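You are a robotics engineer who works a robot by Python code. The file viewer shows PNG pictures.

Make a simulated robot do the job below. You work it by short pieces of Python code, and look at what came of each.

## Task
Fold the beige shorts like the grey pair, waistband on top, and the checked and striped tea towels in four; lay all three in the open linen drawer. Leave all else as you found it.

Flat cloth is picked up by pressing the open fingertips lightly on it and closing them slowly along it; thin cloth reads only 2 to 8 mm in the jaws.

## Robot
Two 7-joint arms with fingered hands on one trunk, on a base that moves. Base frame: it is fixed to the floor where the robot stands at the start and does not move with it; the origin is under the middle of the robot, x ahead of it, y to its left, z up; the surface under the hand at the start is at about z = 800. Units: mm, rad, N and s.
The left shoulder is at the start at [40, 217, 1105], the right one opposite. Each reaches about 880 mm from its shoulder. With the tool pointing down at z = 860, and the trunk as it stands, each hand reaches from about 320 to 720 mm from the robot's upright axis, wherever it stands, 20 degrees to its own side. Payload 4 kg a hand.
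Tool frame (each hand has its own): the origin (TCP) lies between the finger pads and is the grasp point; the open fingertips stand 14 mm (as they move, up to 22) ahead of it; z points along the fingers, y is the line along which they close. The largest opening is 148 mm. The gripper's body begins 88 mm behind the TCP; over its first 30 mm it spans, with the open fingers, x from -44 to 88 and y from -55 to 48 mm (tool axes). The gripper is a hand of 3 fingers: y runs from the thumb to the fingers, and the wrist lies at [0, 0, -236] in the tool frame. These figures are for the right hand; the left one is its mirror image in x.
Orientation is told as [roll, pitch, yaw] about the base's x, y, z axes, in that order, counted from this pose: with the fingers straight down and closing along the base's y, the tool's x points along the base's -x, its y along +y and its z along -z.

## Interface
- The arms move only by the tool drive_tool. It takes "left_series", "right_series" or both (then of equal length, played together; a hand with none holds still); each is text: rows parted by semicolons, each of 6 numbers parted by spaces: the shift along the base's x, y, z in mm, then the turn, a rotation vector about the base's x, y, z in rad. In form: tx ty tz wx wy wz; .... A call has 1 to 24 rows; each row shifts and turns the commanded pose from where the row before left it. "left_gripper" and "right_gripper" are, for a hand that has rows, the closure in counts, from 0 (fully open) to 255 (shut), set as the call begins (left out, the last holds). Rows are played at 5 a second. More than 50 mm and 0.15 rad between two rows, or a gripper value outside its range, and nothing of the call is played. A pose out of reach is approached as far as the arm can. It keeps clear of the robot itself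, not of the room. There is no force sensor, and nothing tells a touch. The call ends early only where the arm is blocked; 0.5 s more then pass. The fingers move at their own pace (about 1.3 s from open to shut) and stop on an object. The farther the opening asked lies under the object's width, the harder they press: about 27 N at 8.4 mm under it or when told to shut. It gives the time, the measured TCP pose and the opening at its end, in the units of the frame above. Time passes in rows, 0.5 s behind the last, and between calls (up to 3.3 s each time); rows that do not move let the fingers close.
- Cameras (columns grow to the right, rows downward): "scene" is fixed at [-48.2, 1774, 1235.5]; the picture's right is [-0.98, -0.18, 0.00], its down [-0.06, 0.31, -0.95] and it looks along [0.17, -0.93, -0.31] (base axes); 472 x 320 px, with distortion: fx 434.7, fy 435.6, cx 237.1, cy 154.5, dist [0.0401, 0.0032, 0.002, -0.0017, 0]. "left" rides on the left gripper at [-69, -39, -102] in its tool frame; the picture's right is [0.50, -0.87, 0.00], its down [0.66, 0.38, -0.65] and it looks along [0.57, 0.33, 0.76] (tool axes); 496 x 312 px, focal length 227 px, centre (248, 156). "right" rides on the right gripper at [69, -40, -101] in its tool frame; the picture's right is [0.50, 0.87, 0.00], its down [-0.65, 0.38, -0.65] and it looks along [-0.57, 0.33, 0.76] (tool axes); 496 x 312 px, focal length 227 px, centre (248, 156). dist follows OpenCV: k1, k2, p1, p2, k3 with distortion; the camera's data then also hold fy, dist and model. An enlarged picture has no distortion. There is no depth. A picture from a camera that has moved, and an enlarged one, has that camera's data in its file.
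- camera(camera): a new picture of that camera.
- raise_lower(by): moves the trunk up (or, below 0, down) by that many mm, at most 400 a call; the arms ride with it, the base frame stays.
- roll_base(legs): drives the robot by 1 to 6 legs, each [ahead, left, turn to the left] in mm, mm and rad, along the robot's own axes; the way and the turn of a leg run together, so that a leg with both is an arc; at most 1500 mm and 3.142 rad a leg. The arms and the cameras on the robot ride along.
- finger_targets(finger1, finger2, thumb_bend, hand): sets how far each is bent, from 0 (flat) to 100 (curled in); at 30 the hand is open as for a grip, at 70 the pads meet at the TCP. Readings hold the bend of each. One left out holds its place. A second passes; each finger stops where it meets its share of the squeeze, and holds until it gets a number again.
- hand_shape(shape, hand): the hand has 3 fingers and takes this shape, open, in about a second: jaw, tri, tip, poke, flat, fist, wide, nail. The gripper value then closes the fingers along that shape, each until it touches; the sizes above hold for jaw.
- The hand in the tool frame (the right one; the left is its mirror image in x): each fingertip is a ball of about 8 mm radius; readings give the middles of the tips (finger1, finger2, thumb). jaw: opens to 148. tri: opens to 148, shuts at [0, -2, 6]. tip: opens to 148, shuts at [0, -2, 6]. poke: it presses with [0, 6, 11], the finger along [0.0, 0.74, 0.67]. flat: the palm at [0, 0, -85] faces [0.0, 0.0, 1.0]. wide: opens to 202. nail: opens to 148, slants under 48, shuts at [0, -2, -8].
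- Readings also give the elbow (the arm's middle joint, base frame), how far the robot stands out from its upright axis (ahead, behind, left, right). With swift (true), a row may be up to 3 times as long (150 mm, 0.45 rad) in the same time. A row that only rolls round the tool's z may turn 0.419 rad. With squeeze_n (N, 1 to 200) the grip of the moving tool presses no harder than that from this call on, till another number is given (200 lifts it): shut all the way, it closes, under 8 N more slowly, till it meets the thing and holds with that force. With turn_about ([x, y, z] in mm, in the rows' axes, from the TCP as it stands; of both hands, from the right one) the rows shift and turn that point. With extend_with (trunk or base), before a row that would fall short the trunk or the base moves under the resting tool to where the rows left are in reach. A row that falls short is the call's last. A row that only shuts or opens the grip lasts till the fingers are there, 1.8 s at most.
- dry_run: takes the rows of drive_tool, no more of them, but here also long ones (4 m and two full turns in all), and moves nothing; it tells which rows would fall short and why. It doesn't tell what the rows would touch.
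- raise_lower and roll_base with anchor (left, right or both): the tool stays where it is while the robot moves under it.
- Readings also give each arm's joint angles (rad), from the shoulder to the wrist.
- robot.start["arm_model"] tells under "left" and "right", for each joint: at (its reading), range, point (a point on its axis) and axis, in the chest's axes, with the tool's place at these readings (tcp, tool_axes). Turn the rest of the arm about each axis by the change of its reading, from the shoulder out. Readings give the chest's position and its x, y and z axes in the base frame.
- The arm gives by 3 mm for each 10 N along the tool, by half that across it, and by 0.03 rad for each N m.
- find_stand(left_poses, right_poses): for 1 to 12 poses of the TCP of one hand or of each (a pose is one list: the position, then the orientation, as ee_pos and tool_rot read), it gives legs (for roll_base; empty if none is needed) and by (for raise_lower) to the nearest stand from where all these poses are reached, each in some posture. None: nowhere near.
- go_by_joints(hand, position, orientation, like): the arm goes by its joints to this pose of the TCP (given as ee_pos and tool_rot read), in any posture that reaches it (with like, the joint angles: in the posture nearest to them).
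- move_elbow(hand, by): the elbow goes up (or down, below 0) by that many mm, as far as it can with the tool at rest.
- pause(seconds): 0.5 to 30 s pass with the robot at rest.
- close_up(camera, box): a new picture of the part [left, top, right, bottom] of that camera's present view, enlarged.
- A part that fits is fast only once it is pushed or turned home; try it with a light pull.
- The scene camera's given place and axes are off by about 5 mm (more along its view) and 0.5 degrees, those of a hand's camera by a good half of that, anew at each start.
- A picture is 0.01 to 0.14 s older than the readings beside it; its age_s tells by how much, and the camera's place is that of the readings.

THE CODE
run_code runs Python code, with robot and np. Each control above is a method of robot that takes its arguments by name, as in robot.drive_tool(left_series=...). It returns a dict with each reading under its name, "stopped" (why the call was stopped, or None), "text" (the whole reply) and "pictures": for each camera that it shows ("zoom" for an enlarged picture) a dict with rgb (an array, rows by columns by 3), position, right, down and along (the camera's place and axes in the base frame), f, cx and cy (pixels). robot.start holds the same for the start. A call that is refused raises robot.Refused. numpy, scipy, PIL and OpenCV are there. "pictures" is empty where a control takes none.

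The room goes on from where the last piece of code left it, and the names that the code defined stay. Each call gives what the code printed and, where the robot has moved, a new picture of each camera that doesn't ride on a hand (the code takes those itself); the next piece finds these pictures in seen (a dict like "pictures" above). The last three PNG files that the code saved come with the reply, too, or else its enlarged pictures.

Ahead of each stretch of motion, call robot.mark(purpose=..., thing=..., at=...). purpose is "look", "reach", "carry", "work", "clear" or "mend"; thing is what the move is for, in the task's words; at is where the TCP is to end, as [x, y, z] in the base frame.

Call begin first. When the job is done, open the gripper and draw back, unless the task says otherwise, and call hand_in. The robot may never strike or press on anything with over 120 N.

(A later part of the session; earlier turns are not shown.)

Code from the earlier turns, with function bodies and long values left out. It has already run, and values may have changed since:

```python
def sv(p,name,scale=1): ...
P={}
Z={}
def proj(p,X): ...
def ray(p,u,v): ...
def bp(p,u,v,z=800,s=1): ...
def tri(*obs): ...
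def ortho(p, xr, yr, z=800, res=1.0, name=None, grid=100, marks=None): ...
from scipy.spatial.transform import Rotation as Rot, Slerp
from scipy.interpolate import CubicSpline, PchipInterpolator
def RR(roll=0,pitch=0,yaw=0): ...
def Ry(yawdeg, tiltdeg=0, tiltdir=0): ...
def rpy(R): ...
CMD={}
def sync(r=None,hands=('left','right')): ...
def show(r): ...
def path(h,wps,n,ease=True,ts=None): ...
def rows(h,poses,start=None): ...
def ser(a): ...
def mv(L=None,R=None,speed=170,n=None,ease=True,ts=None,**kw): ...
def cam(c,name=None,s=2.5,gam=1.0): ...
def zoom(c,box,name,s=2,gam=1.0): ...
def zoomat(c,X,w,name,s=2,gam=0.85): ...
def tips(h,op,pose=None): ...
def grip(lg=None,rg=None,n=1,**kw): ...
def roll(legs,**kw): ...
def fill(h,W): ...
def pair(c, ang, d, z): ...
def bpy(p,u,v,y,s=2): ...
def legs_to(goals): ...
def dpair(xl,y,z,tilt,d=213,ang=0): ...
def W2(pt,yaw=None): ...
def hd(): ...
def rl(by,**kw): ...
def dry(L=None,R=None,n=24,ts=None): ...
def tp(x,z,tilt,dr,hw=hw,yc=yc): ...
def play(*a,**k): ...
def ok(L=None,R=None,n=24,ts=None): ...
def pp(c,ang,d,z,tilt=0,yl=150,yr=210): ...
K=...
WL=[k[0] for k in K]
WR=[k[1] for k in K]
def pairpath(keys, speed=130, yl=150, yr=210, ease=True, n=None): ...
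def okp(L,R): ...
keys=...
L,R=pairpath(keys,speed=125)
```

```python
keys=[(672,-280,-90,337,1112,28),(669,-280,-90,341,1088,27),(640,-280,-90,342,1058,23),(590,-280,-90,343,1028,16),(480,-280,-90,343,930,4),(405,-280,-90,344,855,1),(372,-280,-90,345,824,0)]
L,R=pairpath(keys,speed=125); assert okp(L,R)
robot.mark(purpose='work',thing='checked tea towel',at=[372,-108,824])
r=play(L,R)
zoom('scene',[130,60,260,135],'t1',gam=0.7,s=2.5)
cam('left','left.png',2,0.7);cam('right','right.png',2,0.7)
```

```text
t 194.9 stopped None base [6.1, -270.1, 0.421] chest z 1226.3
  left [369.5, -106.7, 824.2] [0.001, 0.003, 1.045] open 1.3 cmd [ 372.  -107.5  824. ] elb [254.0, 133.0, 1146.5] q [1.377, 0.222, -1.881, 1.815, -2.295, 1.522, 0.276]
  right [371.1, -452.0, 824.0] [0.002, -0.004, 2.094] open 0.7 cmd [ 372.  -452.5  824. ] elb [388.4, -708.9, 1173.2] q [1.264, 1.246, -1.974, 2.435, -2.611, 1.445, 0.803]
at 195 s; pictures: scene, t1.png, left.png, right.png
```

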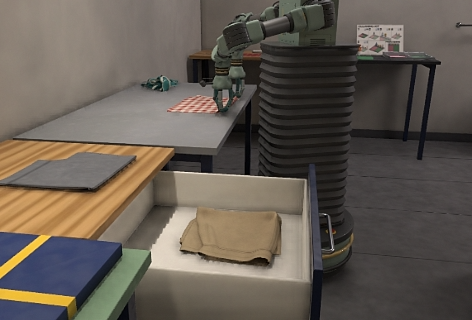

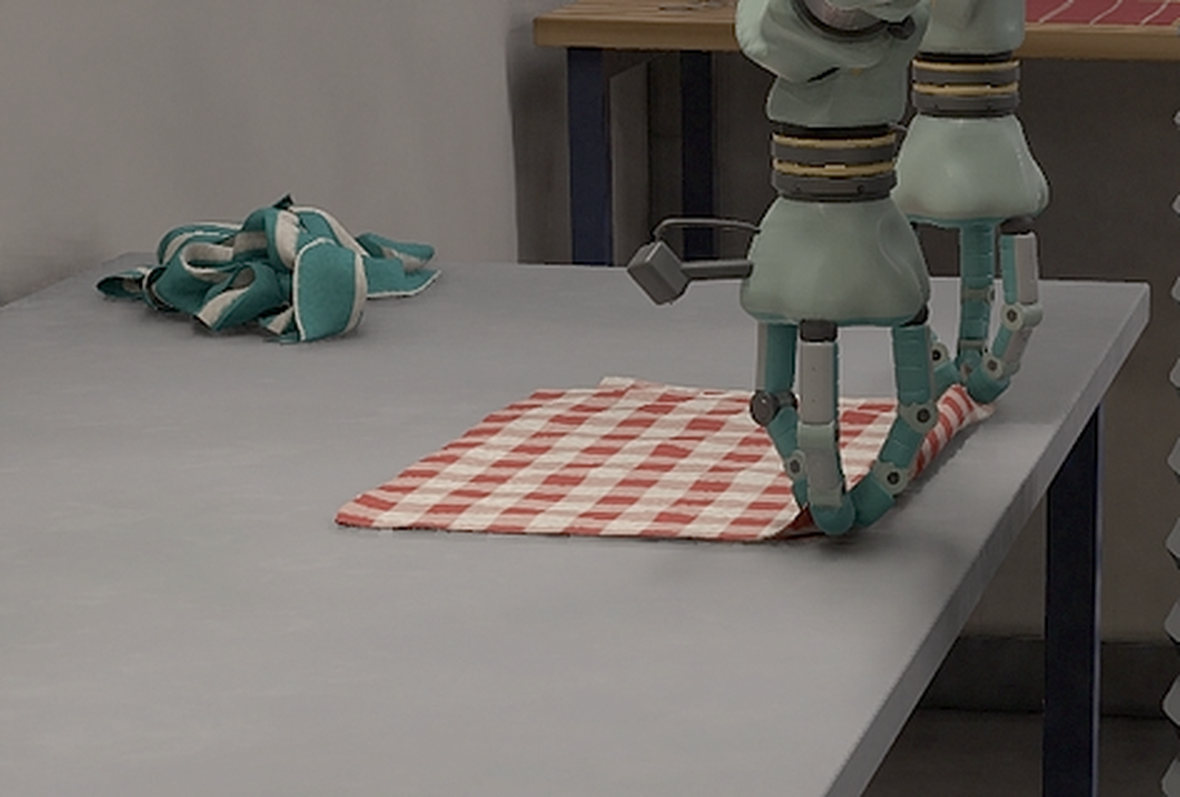

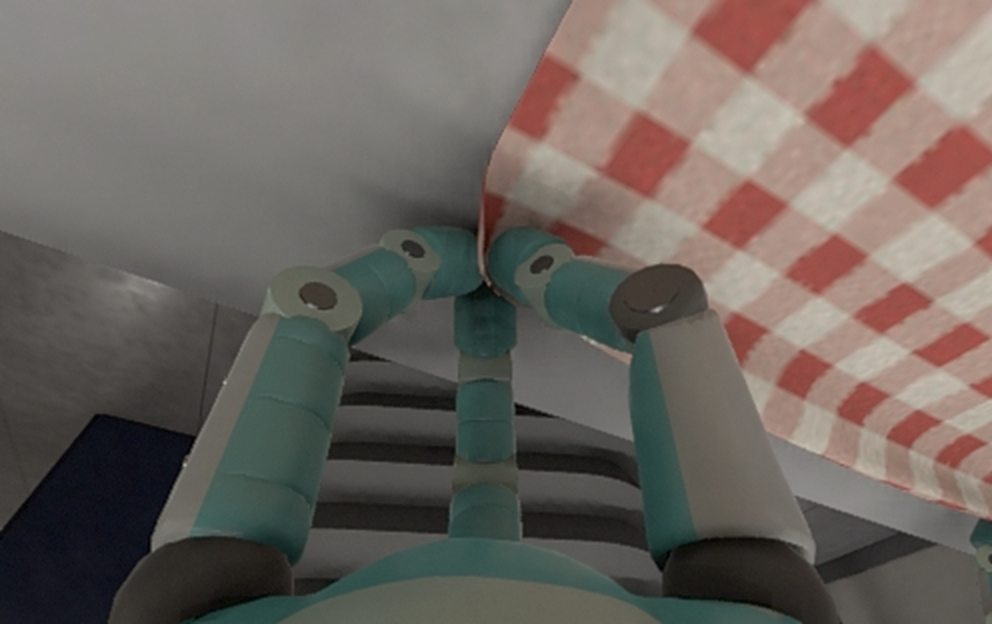

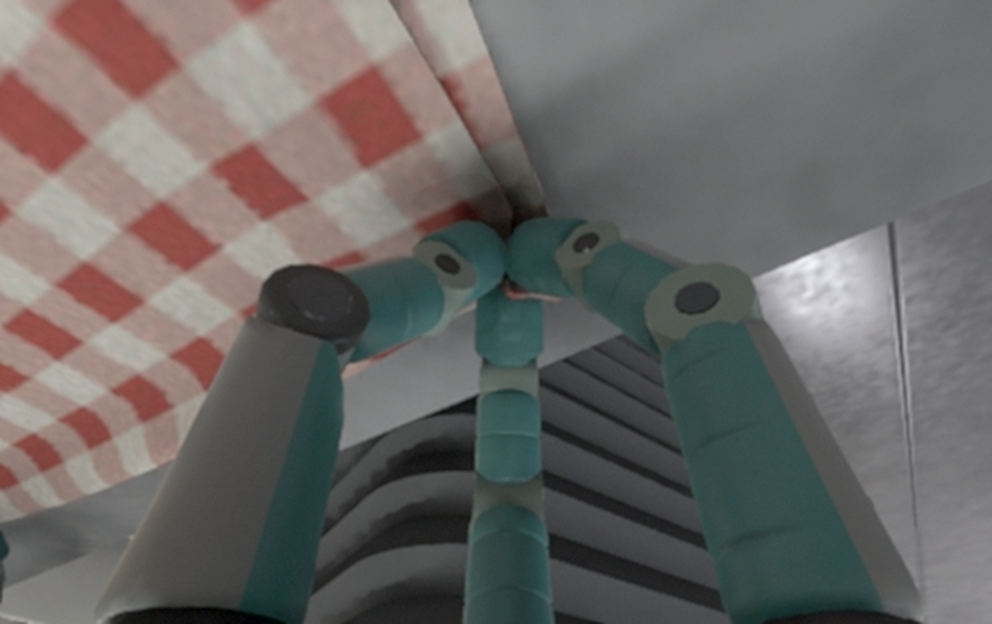

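```python
zoom('scene',[160,85,238,125],'t1',gam=0.7,s=3)
_=ortho(Z['t1'],(320,720),(-550,-50),z=802,res=0.5,name='o3.png',grid=50)
```

```text
at 195 s; pictures: t1.png, o3.png
```

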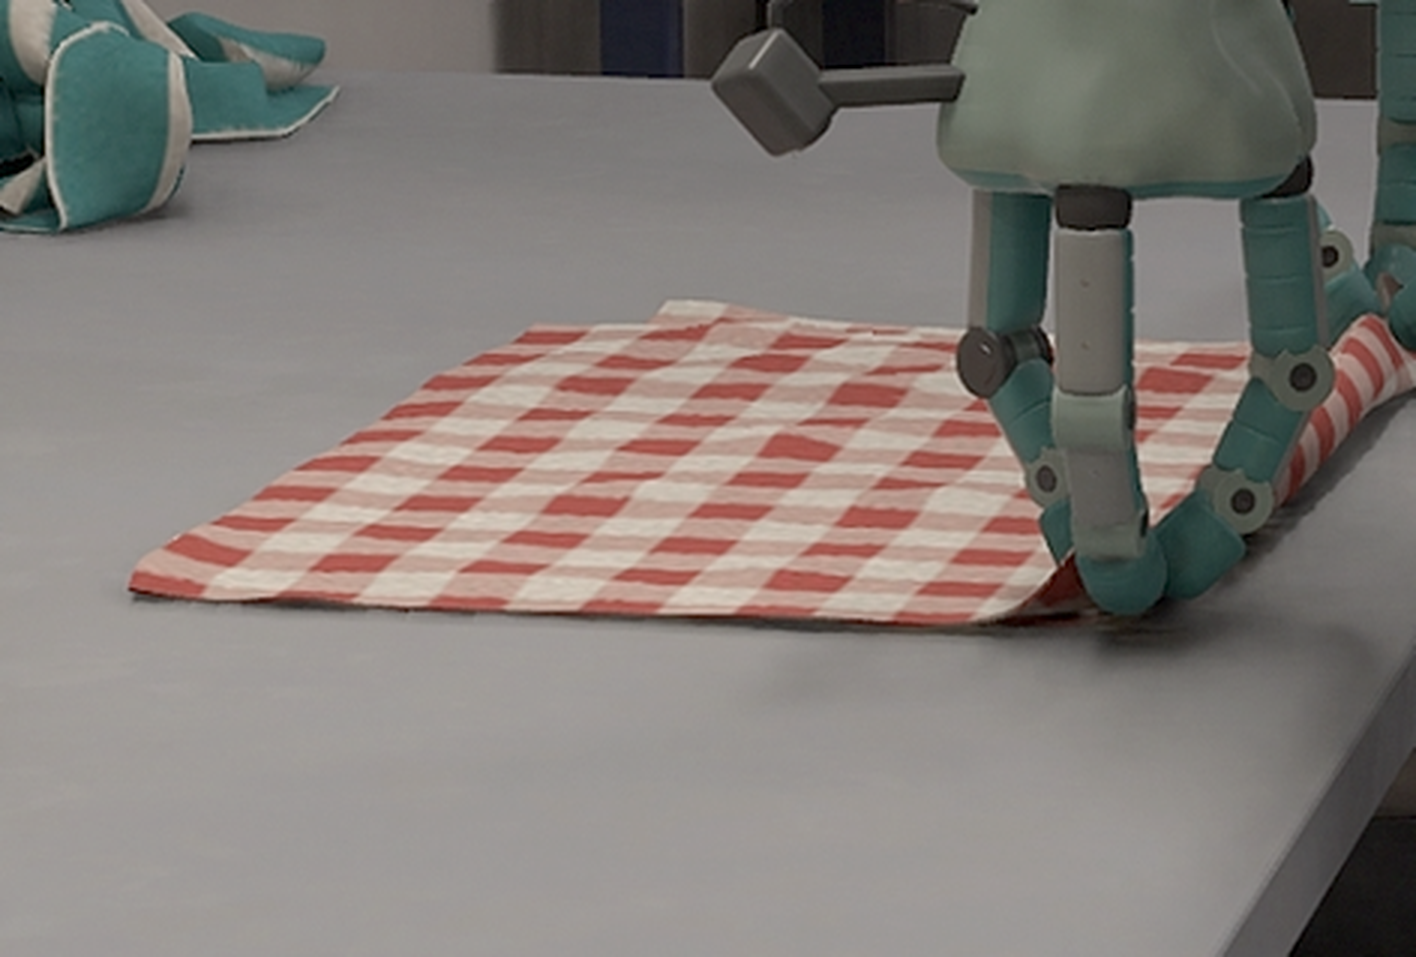

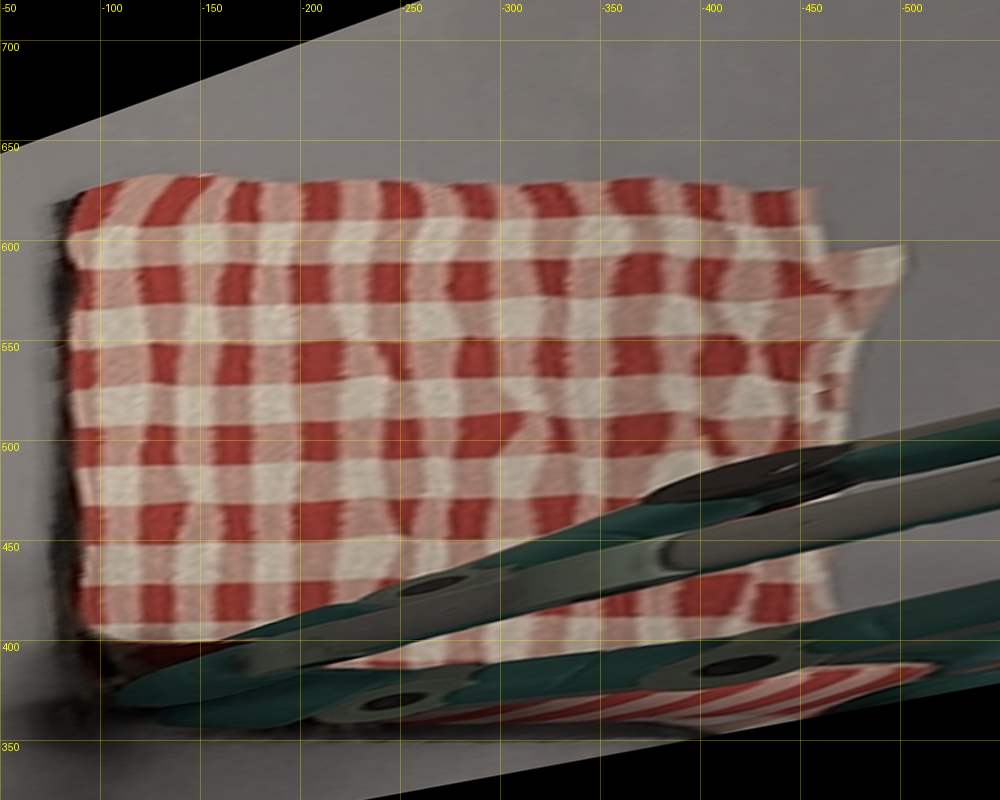

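```python
robot.mark(purpose='clear',thing='checked tea towel',at=[372,-108,860])
r=play(fill('left',[((372,-107,826),None),((371,-106,830),None),((370,-106,840),None),((370,-108,858),None)]),fill('right',[((372,-453,826),None),((371,-454,830),None),((371,-454,840),None),((373,-452,858),None)]),lg=150,rg=150)
robot.mark(purpose='reach',thing='checked tea towel',at=[362,-272,872])
WL=[((368,-150,885),Ry(85)),((362,-272,872),Ry(150))];WR=[((470,-410,890),Ry(150)),((612,-272,872),Ry(210))]
assert ok(WL,WR)
r=mv(L=WL,R=WR,lg=95,rg=95)
zoom('scene',[160,85,238,125],'t1',gam=0.7,s=3)
cam('left');cam('right')
_=ortho(P['left'],(320,720),(-550,-50),z=802,res=0.5,name='o1.png',grid=50,marks=tips('left',92))
_=ortho(P['right'],(320,720),(-550,-50),z=802,res=0.5,name='o2.png',grid=50,marks=tips('right',92))
```

```text
t 196.3 stopped None base [6.1, -270.1, 0.421] chest z 1226.3
  left [367.0, -107.7, 857.7] [0.001, 0.003, 1.045] open 60.8 cmd [ 370. -108.  858.] elb [256.6, 139.6, 1171.0] q [1.438, 0.234, -1.852, 1.876, -2.257, 1.566, 0.284]
  right [371.7, -449.9, 855.1] [0.0, -0.004, 2.094] open 60.7 cmd [ 373. -452.  858.] elb [383.6, -711.2, 1190.6] q [1.377, 1.274, -1.983, 2.494, -2.541, 1.51, 0.77]
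t 199.4 stopped None base [6.1, -270.1, 0.421] chest z 1225.8
  left [363.2, -271.0, 872.3] [0.006, 0.0, 2.615] open 92.4 cmd [ 362. -272.  872.] elb [294.3, -1.0, 1113.4] q [1.241, -0.152, -1.628, 1.705, -2.536, 1.958, 1.848]
  right [610.2, -271.7, 871.1] [-0.001, -0.001, -2.622] open 92.7 cmd [ 612. -272.  872.] elb [490.7, -499.6, 1218.1] q [1.585, 0.628, -1.991, 1.457, -1.901, 1.374, -1.25]
at 199 s; pictures: scene, t1.png, o1.png, o2.png
```

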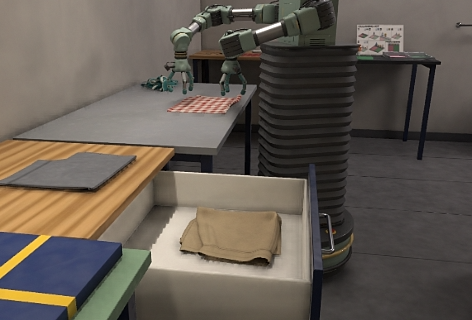

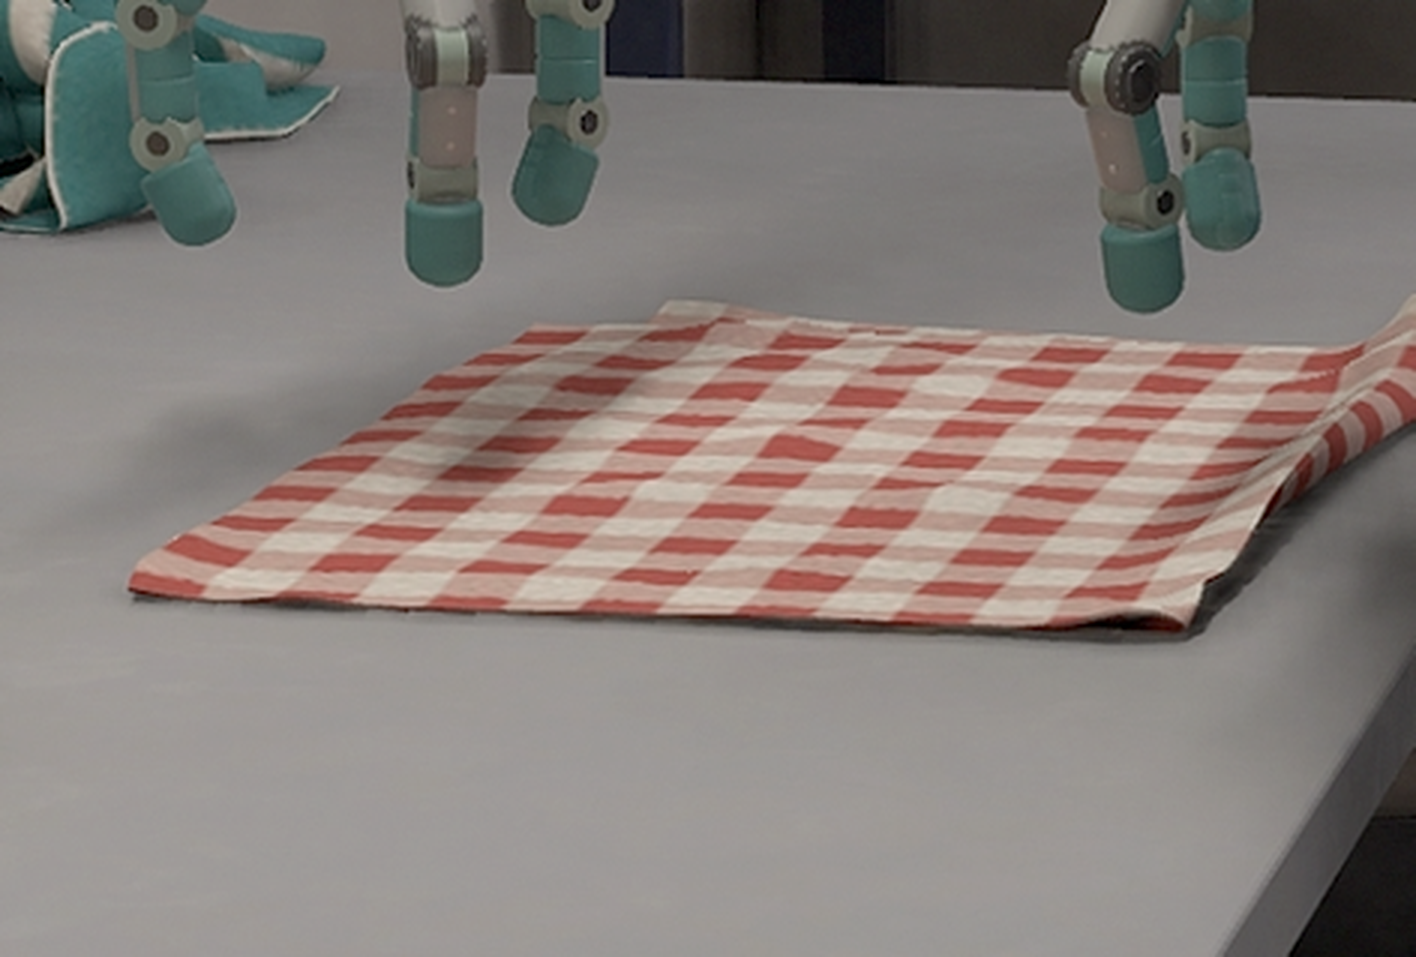

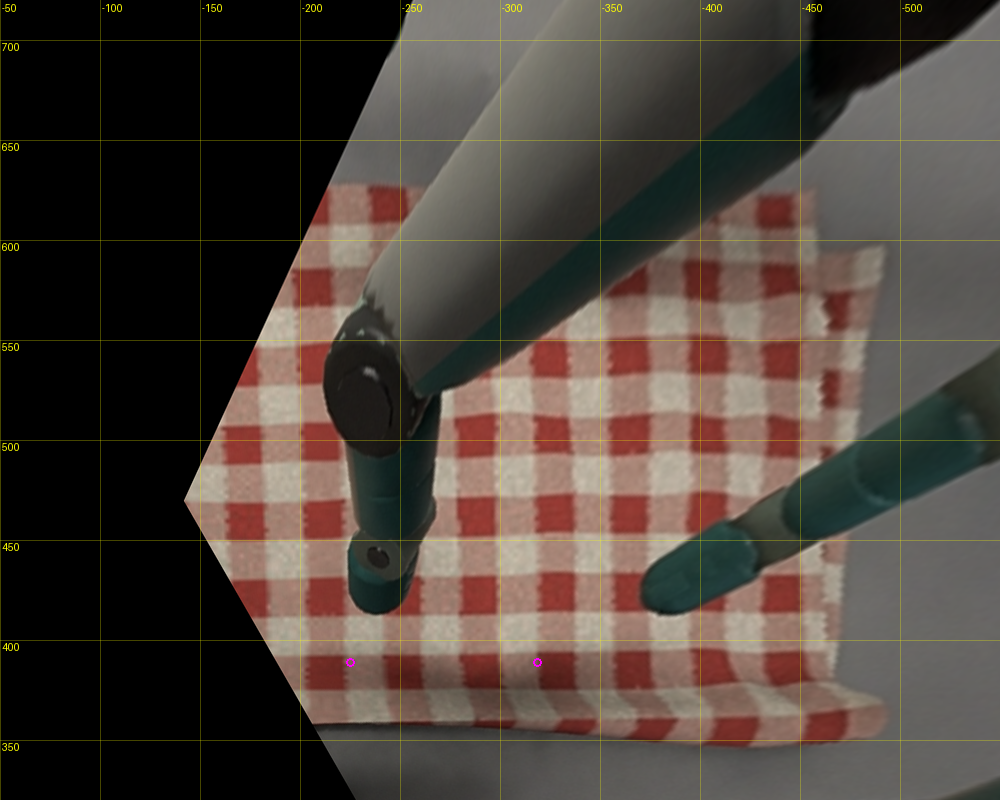

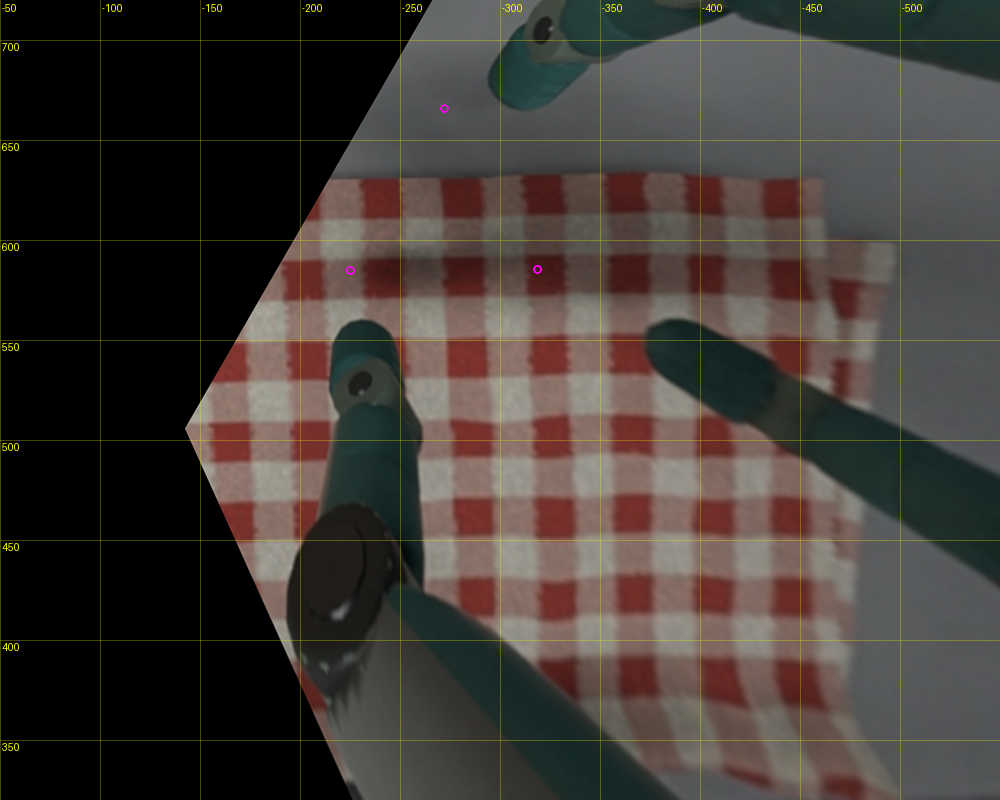

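```python
robot.mark(purpose='mend',thing='checked tea towel',at=[595,-84,868])
r=roll(legs_to([(20,-272,0.20)]))
WL=[((480,-210,890),Ry(100)),((595,-84,868),Ry(60))];WR=[((634,-425,868),Ry(208))]
assert ok(WL,WR)
r=mv(L=WL,R=WR,lg=170,rg=170)
cam('left','left.png',2,0.7);cam('right')
_=ortho(P['left'],(320,720),(-550,-30),z=802,res=0.5,name='o1.png',grid=50,marks=tips('left',49))
_=ortho(P['right'],(320,720),(-550,-30),z=802,res=0.5,name='o2.png',grid=50,marks=tips('right',49))
```

```text
t 200.7 stopped None base [19.1, -274.3, 0.193] chest z 1227.0
  left [369.0, -351.3, 873.1] [0.008, 0.002, 2.391] open 92.4 cmd [ 369.  -351.3  873.1] elb [363.0, -68.1, 1108.3] q [1.241, -0.152, -1.628, 1.705, -2.536, 1.957, 1.845]
  right [609.2, -404.6, 872.2] [0.003, -0.002, -2.841] open 92.7 cmd [ 609.2 -404.6  872.2] elb [442.3, -602.8, 1216.7] q [1.585, 0.627, -1.991, 1.456, -1.901, 1.374, -1.248]
t 204.3 stopped None base [19.1, -274.4, 0.193] chest z 1225.9
  left [595.1, -87.3, 865.7] [0.001, -0.002, 1.046] open 49.3 cmd [595. -84. 868.] elb [360.0, 58.8, 1181.6] q [1.459, 0.194, -1.796, 1.063, -2.007, 1.545, -0.293]
  right [633.2, -426.6, 866.5] [-0.003, 0.001, -2.65] open 49.4 cmd [ 634. -425.  868.] elb [443.0, -604.9, 1217.0] q [1.576, 0.627, -2.002, 1.339, -1.848, 1.36, -1.559]
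at 204 s; pictures: scene, left.png, o1.png, o2.png
```

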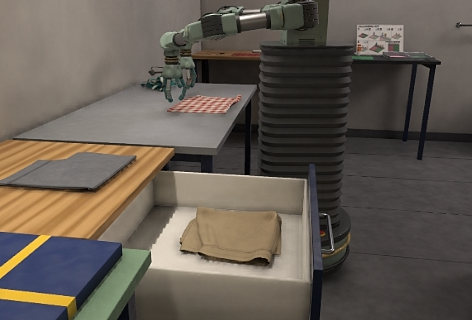

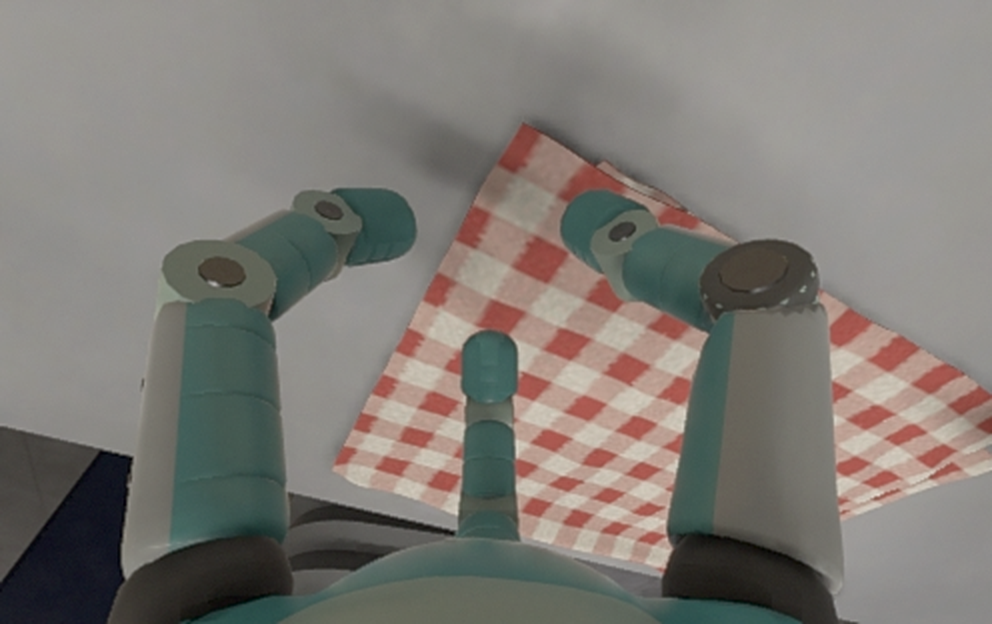

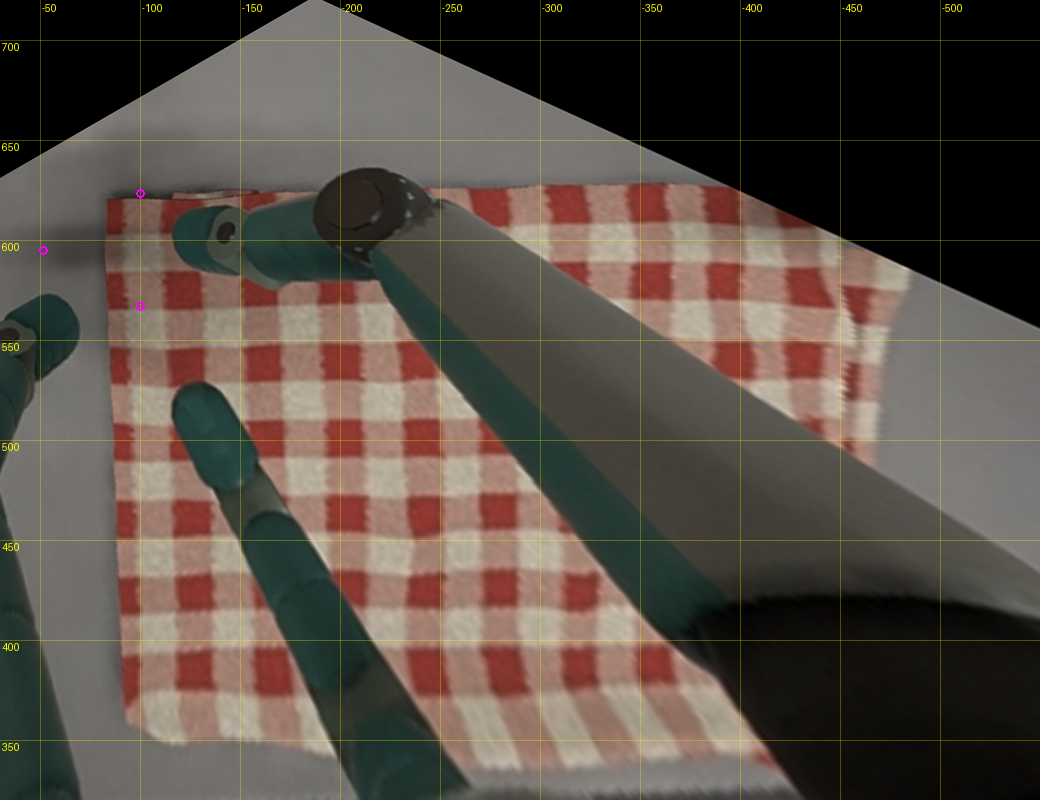

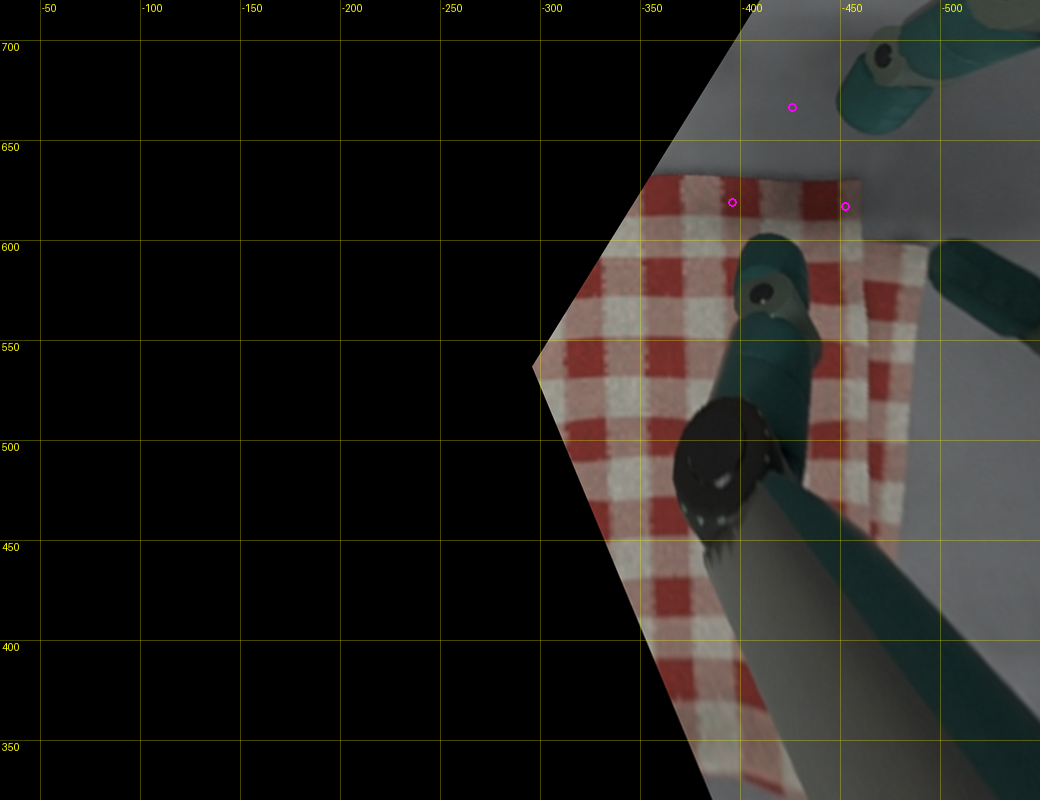

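```python
r=mv(L=[((583,-78,832),None),((583,-78,814),None)],R=[((634,-421.5,832),None),((634,-421.5,813.3),None)],speed=90)
r=robot.finger_targets(finger2=72,thumb_bend=72,hand='left')
r=robot.finger_targets(finger2=72,thumb_bend=72,hand='right'); show(r)
print(r['left_bend'],r['right_bend'],r['left_fingertips'],r['right_fingertips'])
zoom('left',[160,70,340,200],'lz',gam=0.7,s=2);zoom('right',[160,70,340,200],'rz',gam=0.7,s=2)
zoom('scene',[155,85,238,125],'t1',gam=0.7,s=2.5)
```

```text
t 205.3 stopped None base [19.1, -274.4, 0.193] chest z 1225.0
  left [583.8, -79.8, 816.6] [-0.004, -0.001, 1.048] open 49.5 cmd [583. -78. 814.] elb [353.4, 58.4, 1146.1] q [1.367, 0.202, -1.805, 1.038, -2.033, 1.456, -0.271]
  right [636.1, -422.3, 814.9] [-0.003, 0.003, -2.652] open 50.0 cmd [ 634.  -421.5  813.3] elb [447.6, -586.8, 1179.8] q [1.463, 0.579, -1.991, 1.234, -1.854, 1.276, -1.56]
t 207.5 stopped None base [19.1, -274.3, 0.193] chest z 1225.9
  left [582.4, -80.9, 815.2] [-0.003, 0.001, 1.046] open 21.7 cmd [583. -78. 814.] elb [354.0, 57.3, 1145.1] q [1.367, 0.197, -1.805, 1.033, -2.028, 1.457, -0.276]
  right [634.0, -418.5, 816.3] [-0.014, 0.007, -2.65] open 24.9 cmd [ 634.  -421.5  813.3] elb [446.1, -589.4, 1180.2] q [1.461, 0.578, -1.984, 1.232, -1.843, 1.274, -1.567]
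[57.0, 69.0, 70.0] [57.0, 70.0, 69.0] [[-27.6, 16.4, 5.8], [10.1, 5.0, 6.1], [0.3, -7.1, 4.9]] [[27.7, 15.8, 6.7], [-4.8, 4.9, 4.7], [0.0, -11.7, 7.2]]
at 208 s; pictures: scene, lz.png, rz.png, t1.png
```

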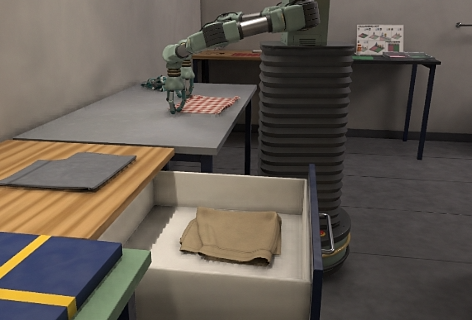

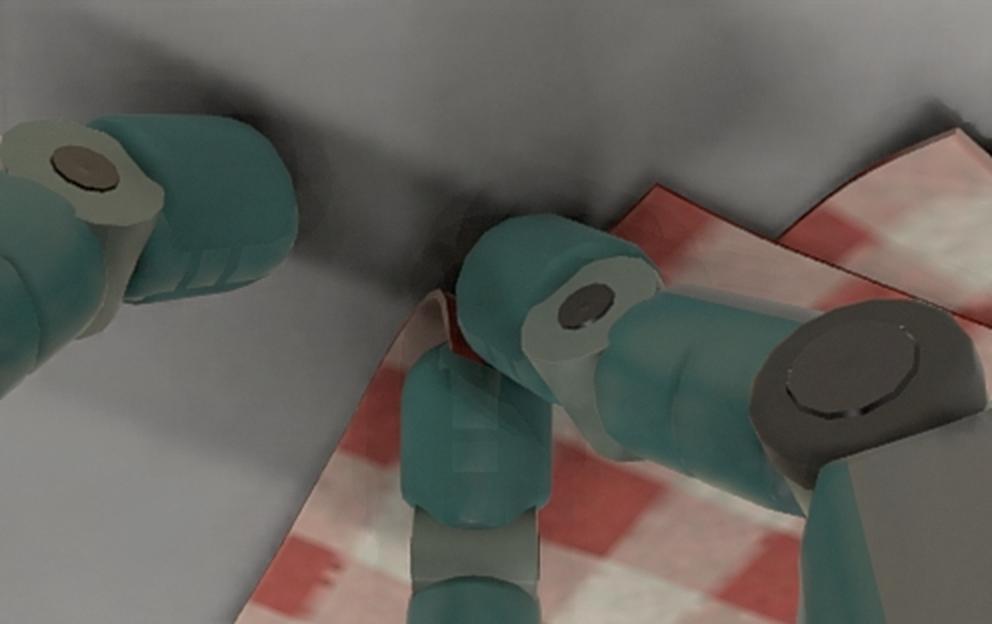

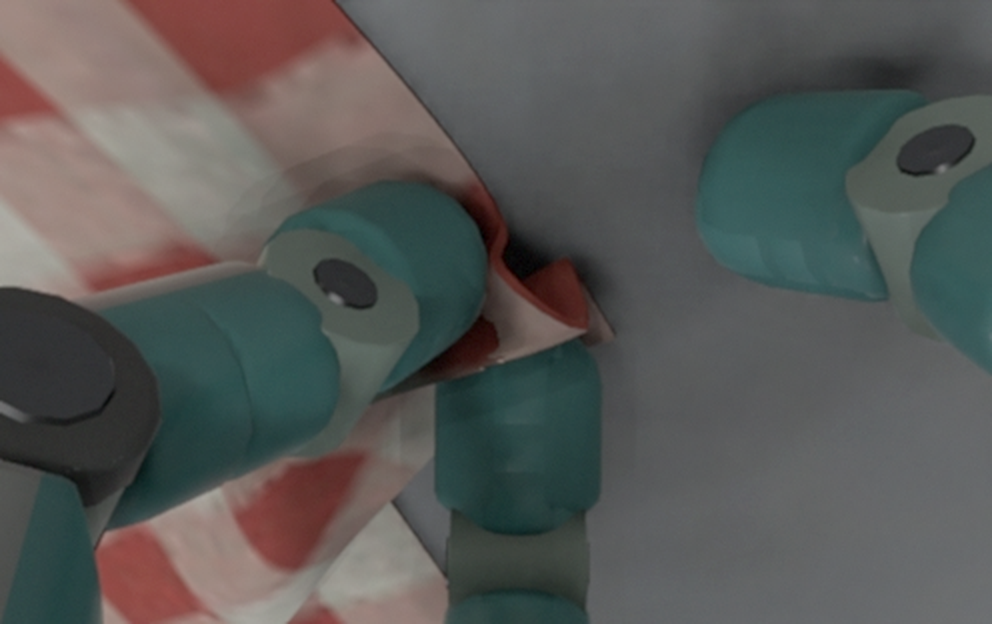

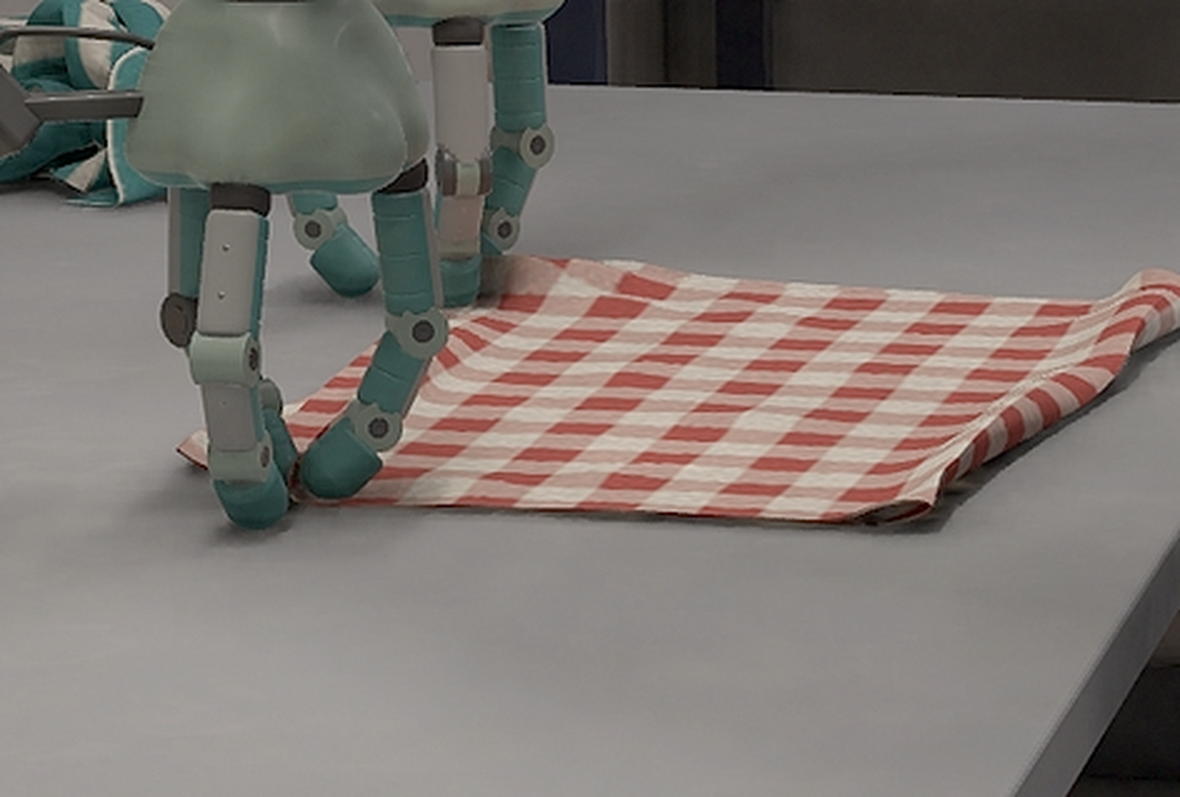

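```python
WL=[((560,-82,865),Ry(59)),((470,-88,955),Ry(57)),((385,-94,1005),Ry(56))]
WR=[((605,-421,872),Ry(207)),((490,-426,975),Ry(205)),((375,-429,1040),Ry(204))]
assert ok(WL,WR,ts=[1,3,5])
robot.mark(purpose='mend',thing='checked tea towel',at=[385,-94,1005])
r=mv(L=WL,R=WR,ts=[1,3,5],speed=130)
zoom('scene',[140,40,260,130],'t1',gam=0.7,s=2.5)
cam('left','left.png',2,0.7);cam('right','right.png',2,0.7)
```

```text
t 211.5 stopped None base [19.1, -274.4, 0.193] chest z 1226.1
  left [387.1, -98.3, 1005.5] [0.002, 0.001, 0.976] open 21.6 cmd [ 385.  -94. 1005.] elb [303.9, 171.8, 1268.2] q [1.709, 0.545, -1.689, 2.143, -2.046, 1.766, 0.25]
  right [373.8, -430.7, 1039.0] [-0.002, 0.001, -2.727] open 23.2 cmd [ 375. -429. 1040.] elb [368.8, -707.8, 1321.2] q [2.005, 0.934, -1.892, 2.484, -1.892, 1.665, -0.799]
at 212 s; pictures: scene, t1.png, left.png, right.png
```

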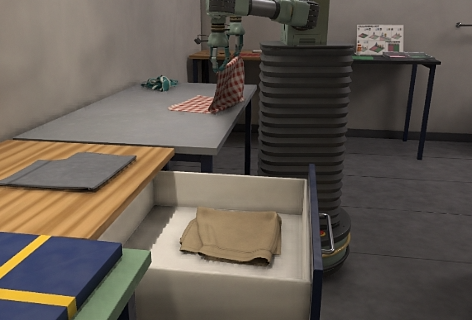

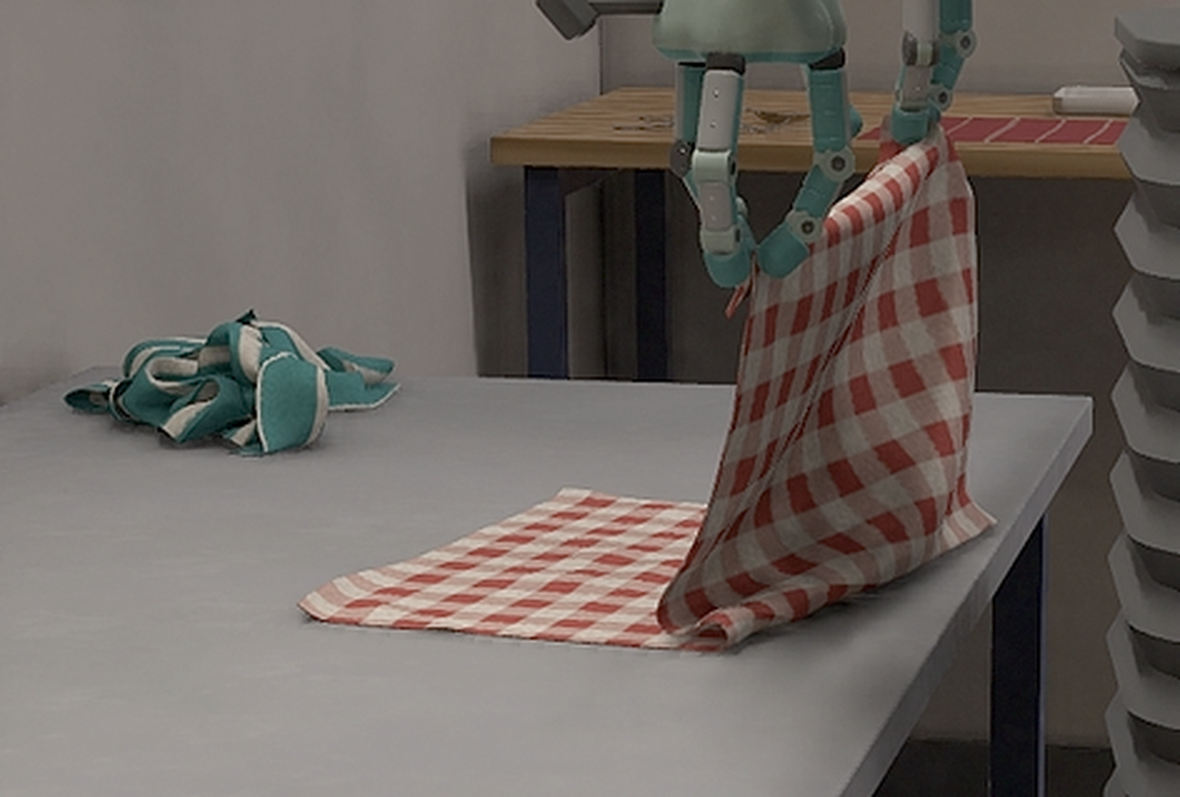

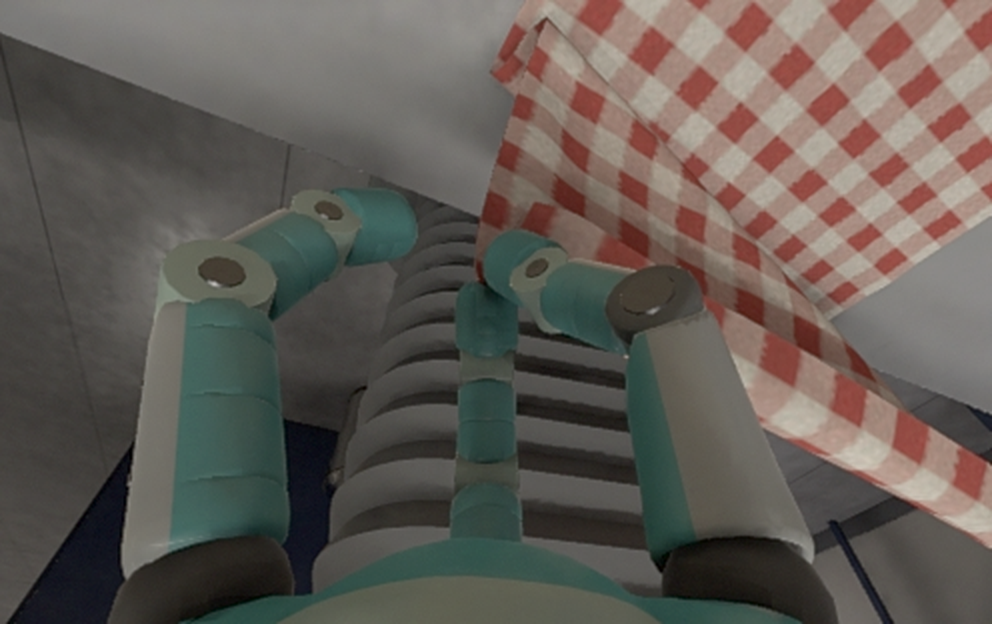

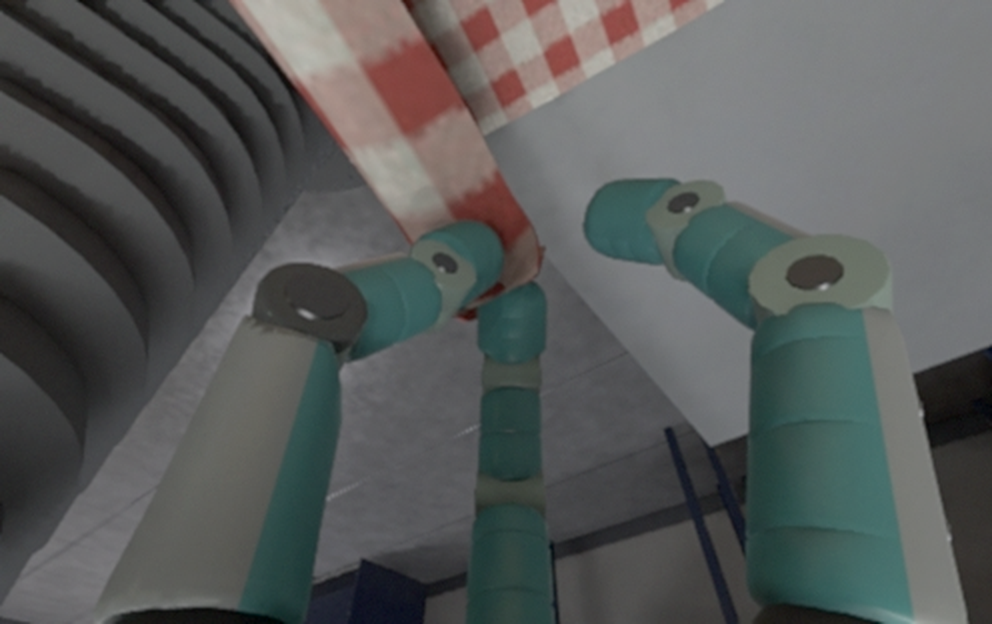

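```python
print(CMD)
cam('scene','s.png',2); cam('left','l.png',2); cam('right','r.png',2)
```

```text
{'left': (array([ 385.,  -94., 1005.]), array([[-0.5591929 , -0.82903757,  0.        ],
       [-0.82903757,  0.5591929 ,  0.        ],
       [-0.        ,  0.        , -1.        ]])), 'right': (array([ 375., -429., 1040.]), array([[ 0.91354546,  0.40673664,  0.        ],
       [ 0.40673664, -0.91354546,  0.        ],
       [ 0.        ,  0.        , -1.        ]]))}
at 212 s; pictures: s.png, l.png, r.png
```

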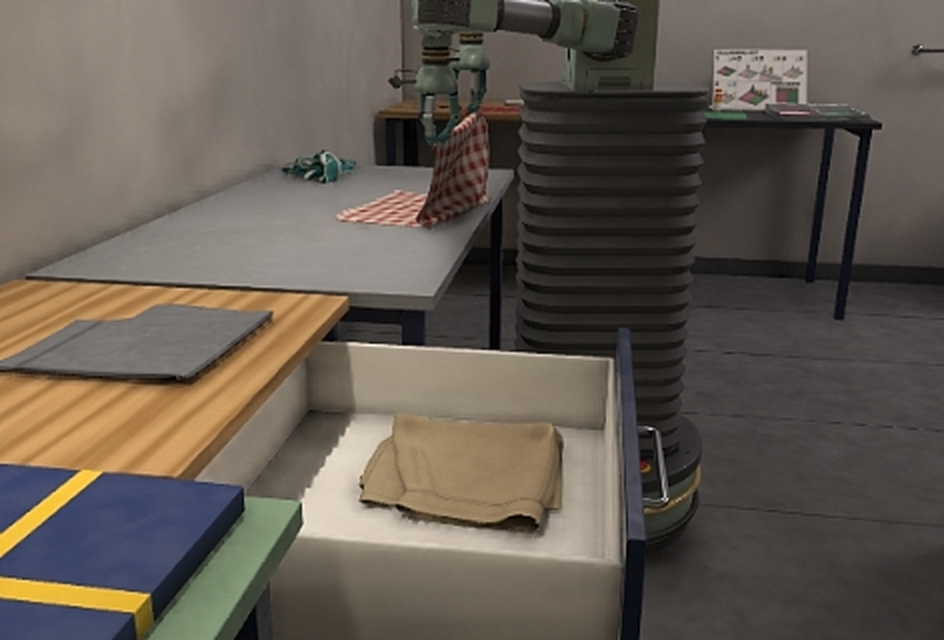

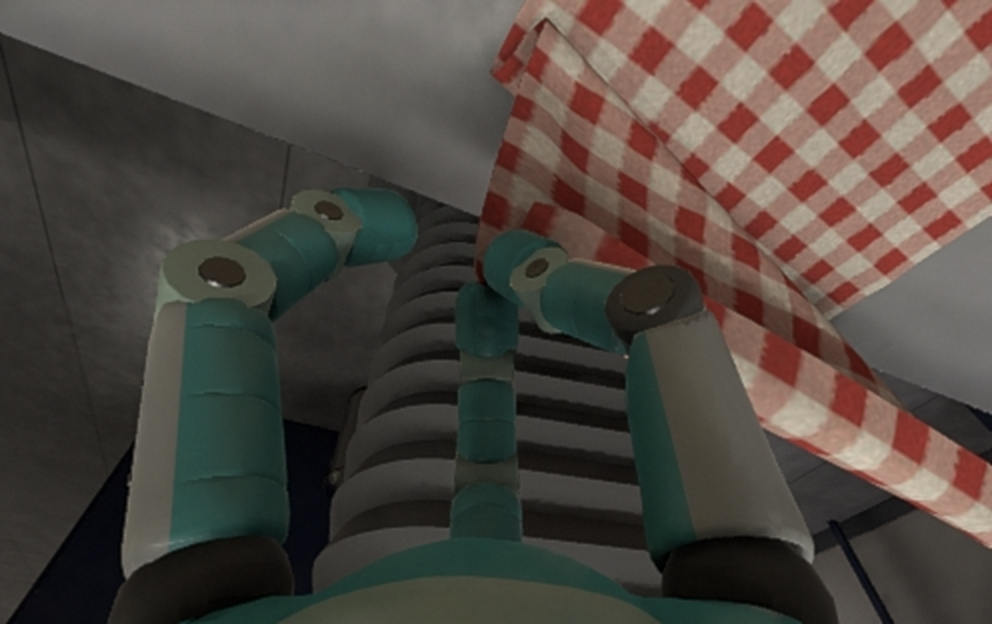

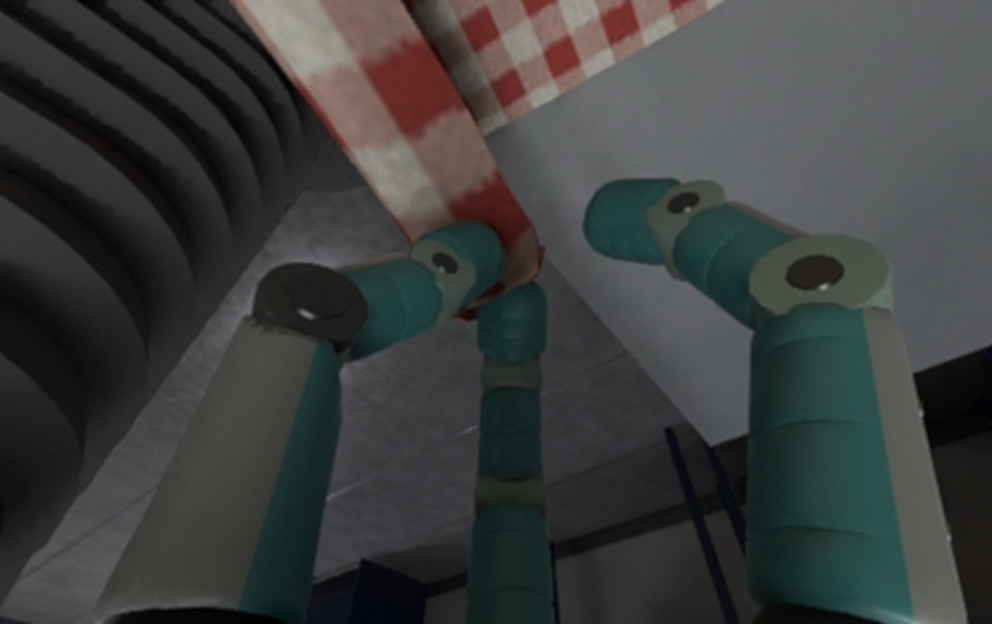

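```python
robot.mark(purpose='mend',thing='checked tea towel',at=[574,-112,824])
L=[((412,-95,975),None),((480,-102,912),None),((540,-108,856),None)]
R=[((400,-430,1008),None),((482,-434,932),None),((553,-438,864),None)]
assert ok(L,R,ts=[0.22,0.62,1]) if False else ok(L,R)
```

```text
at 212 s; pictures: scene
```

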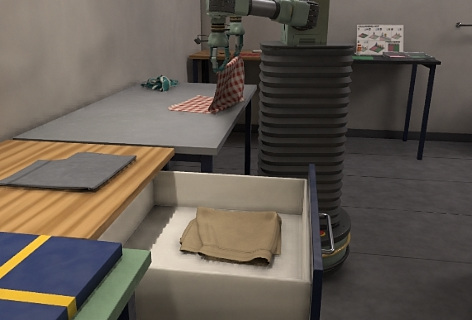

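```python
mv(L,R,speed=130,ts=[0.22,0.62,1])
pl=cam('left','l.png',2); pr=cam('right','r.png',2)
zoom('scene',[150,60,270,130],'z',2)
```

```text
t 215.5 stopped None base [19.1, -274.4, 0.193] chest z 1227.6
  left [538.7, -110.7, 855.4] [-0.001, -0.001, 0.976] open 21.6 cmd [ 540. -108.  856.] elb [349.0, 88.2, 1174.3] q [1.443, 0.276, -1.803, 1.382, -2.096, 1.527, -0.106]
  right [550.8, -439.4, 862.4] [-0.002, -0.001, -2.725] open 22.9 cmd [ 553. -438.  864.] elb [416.9, -659.7, 1220.6] q [1.588, 0.785, -2.019, 1.742, -2.016, 1.34, -1.199]
at 216 s; pictures: scene, l.png, r.png, z.png
```

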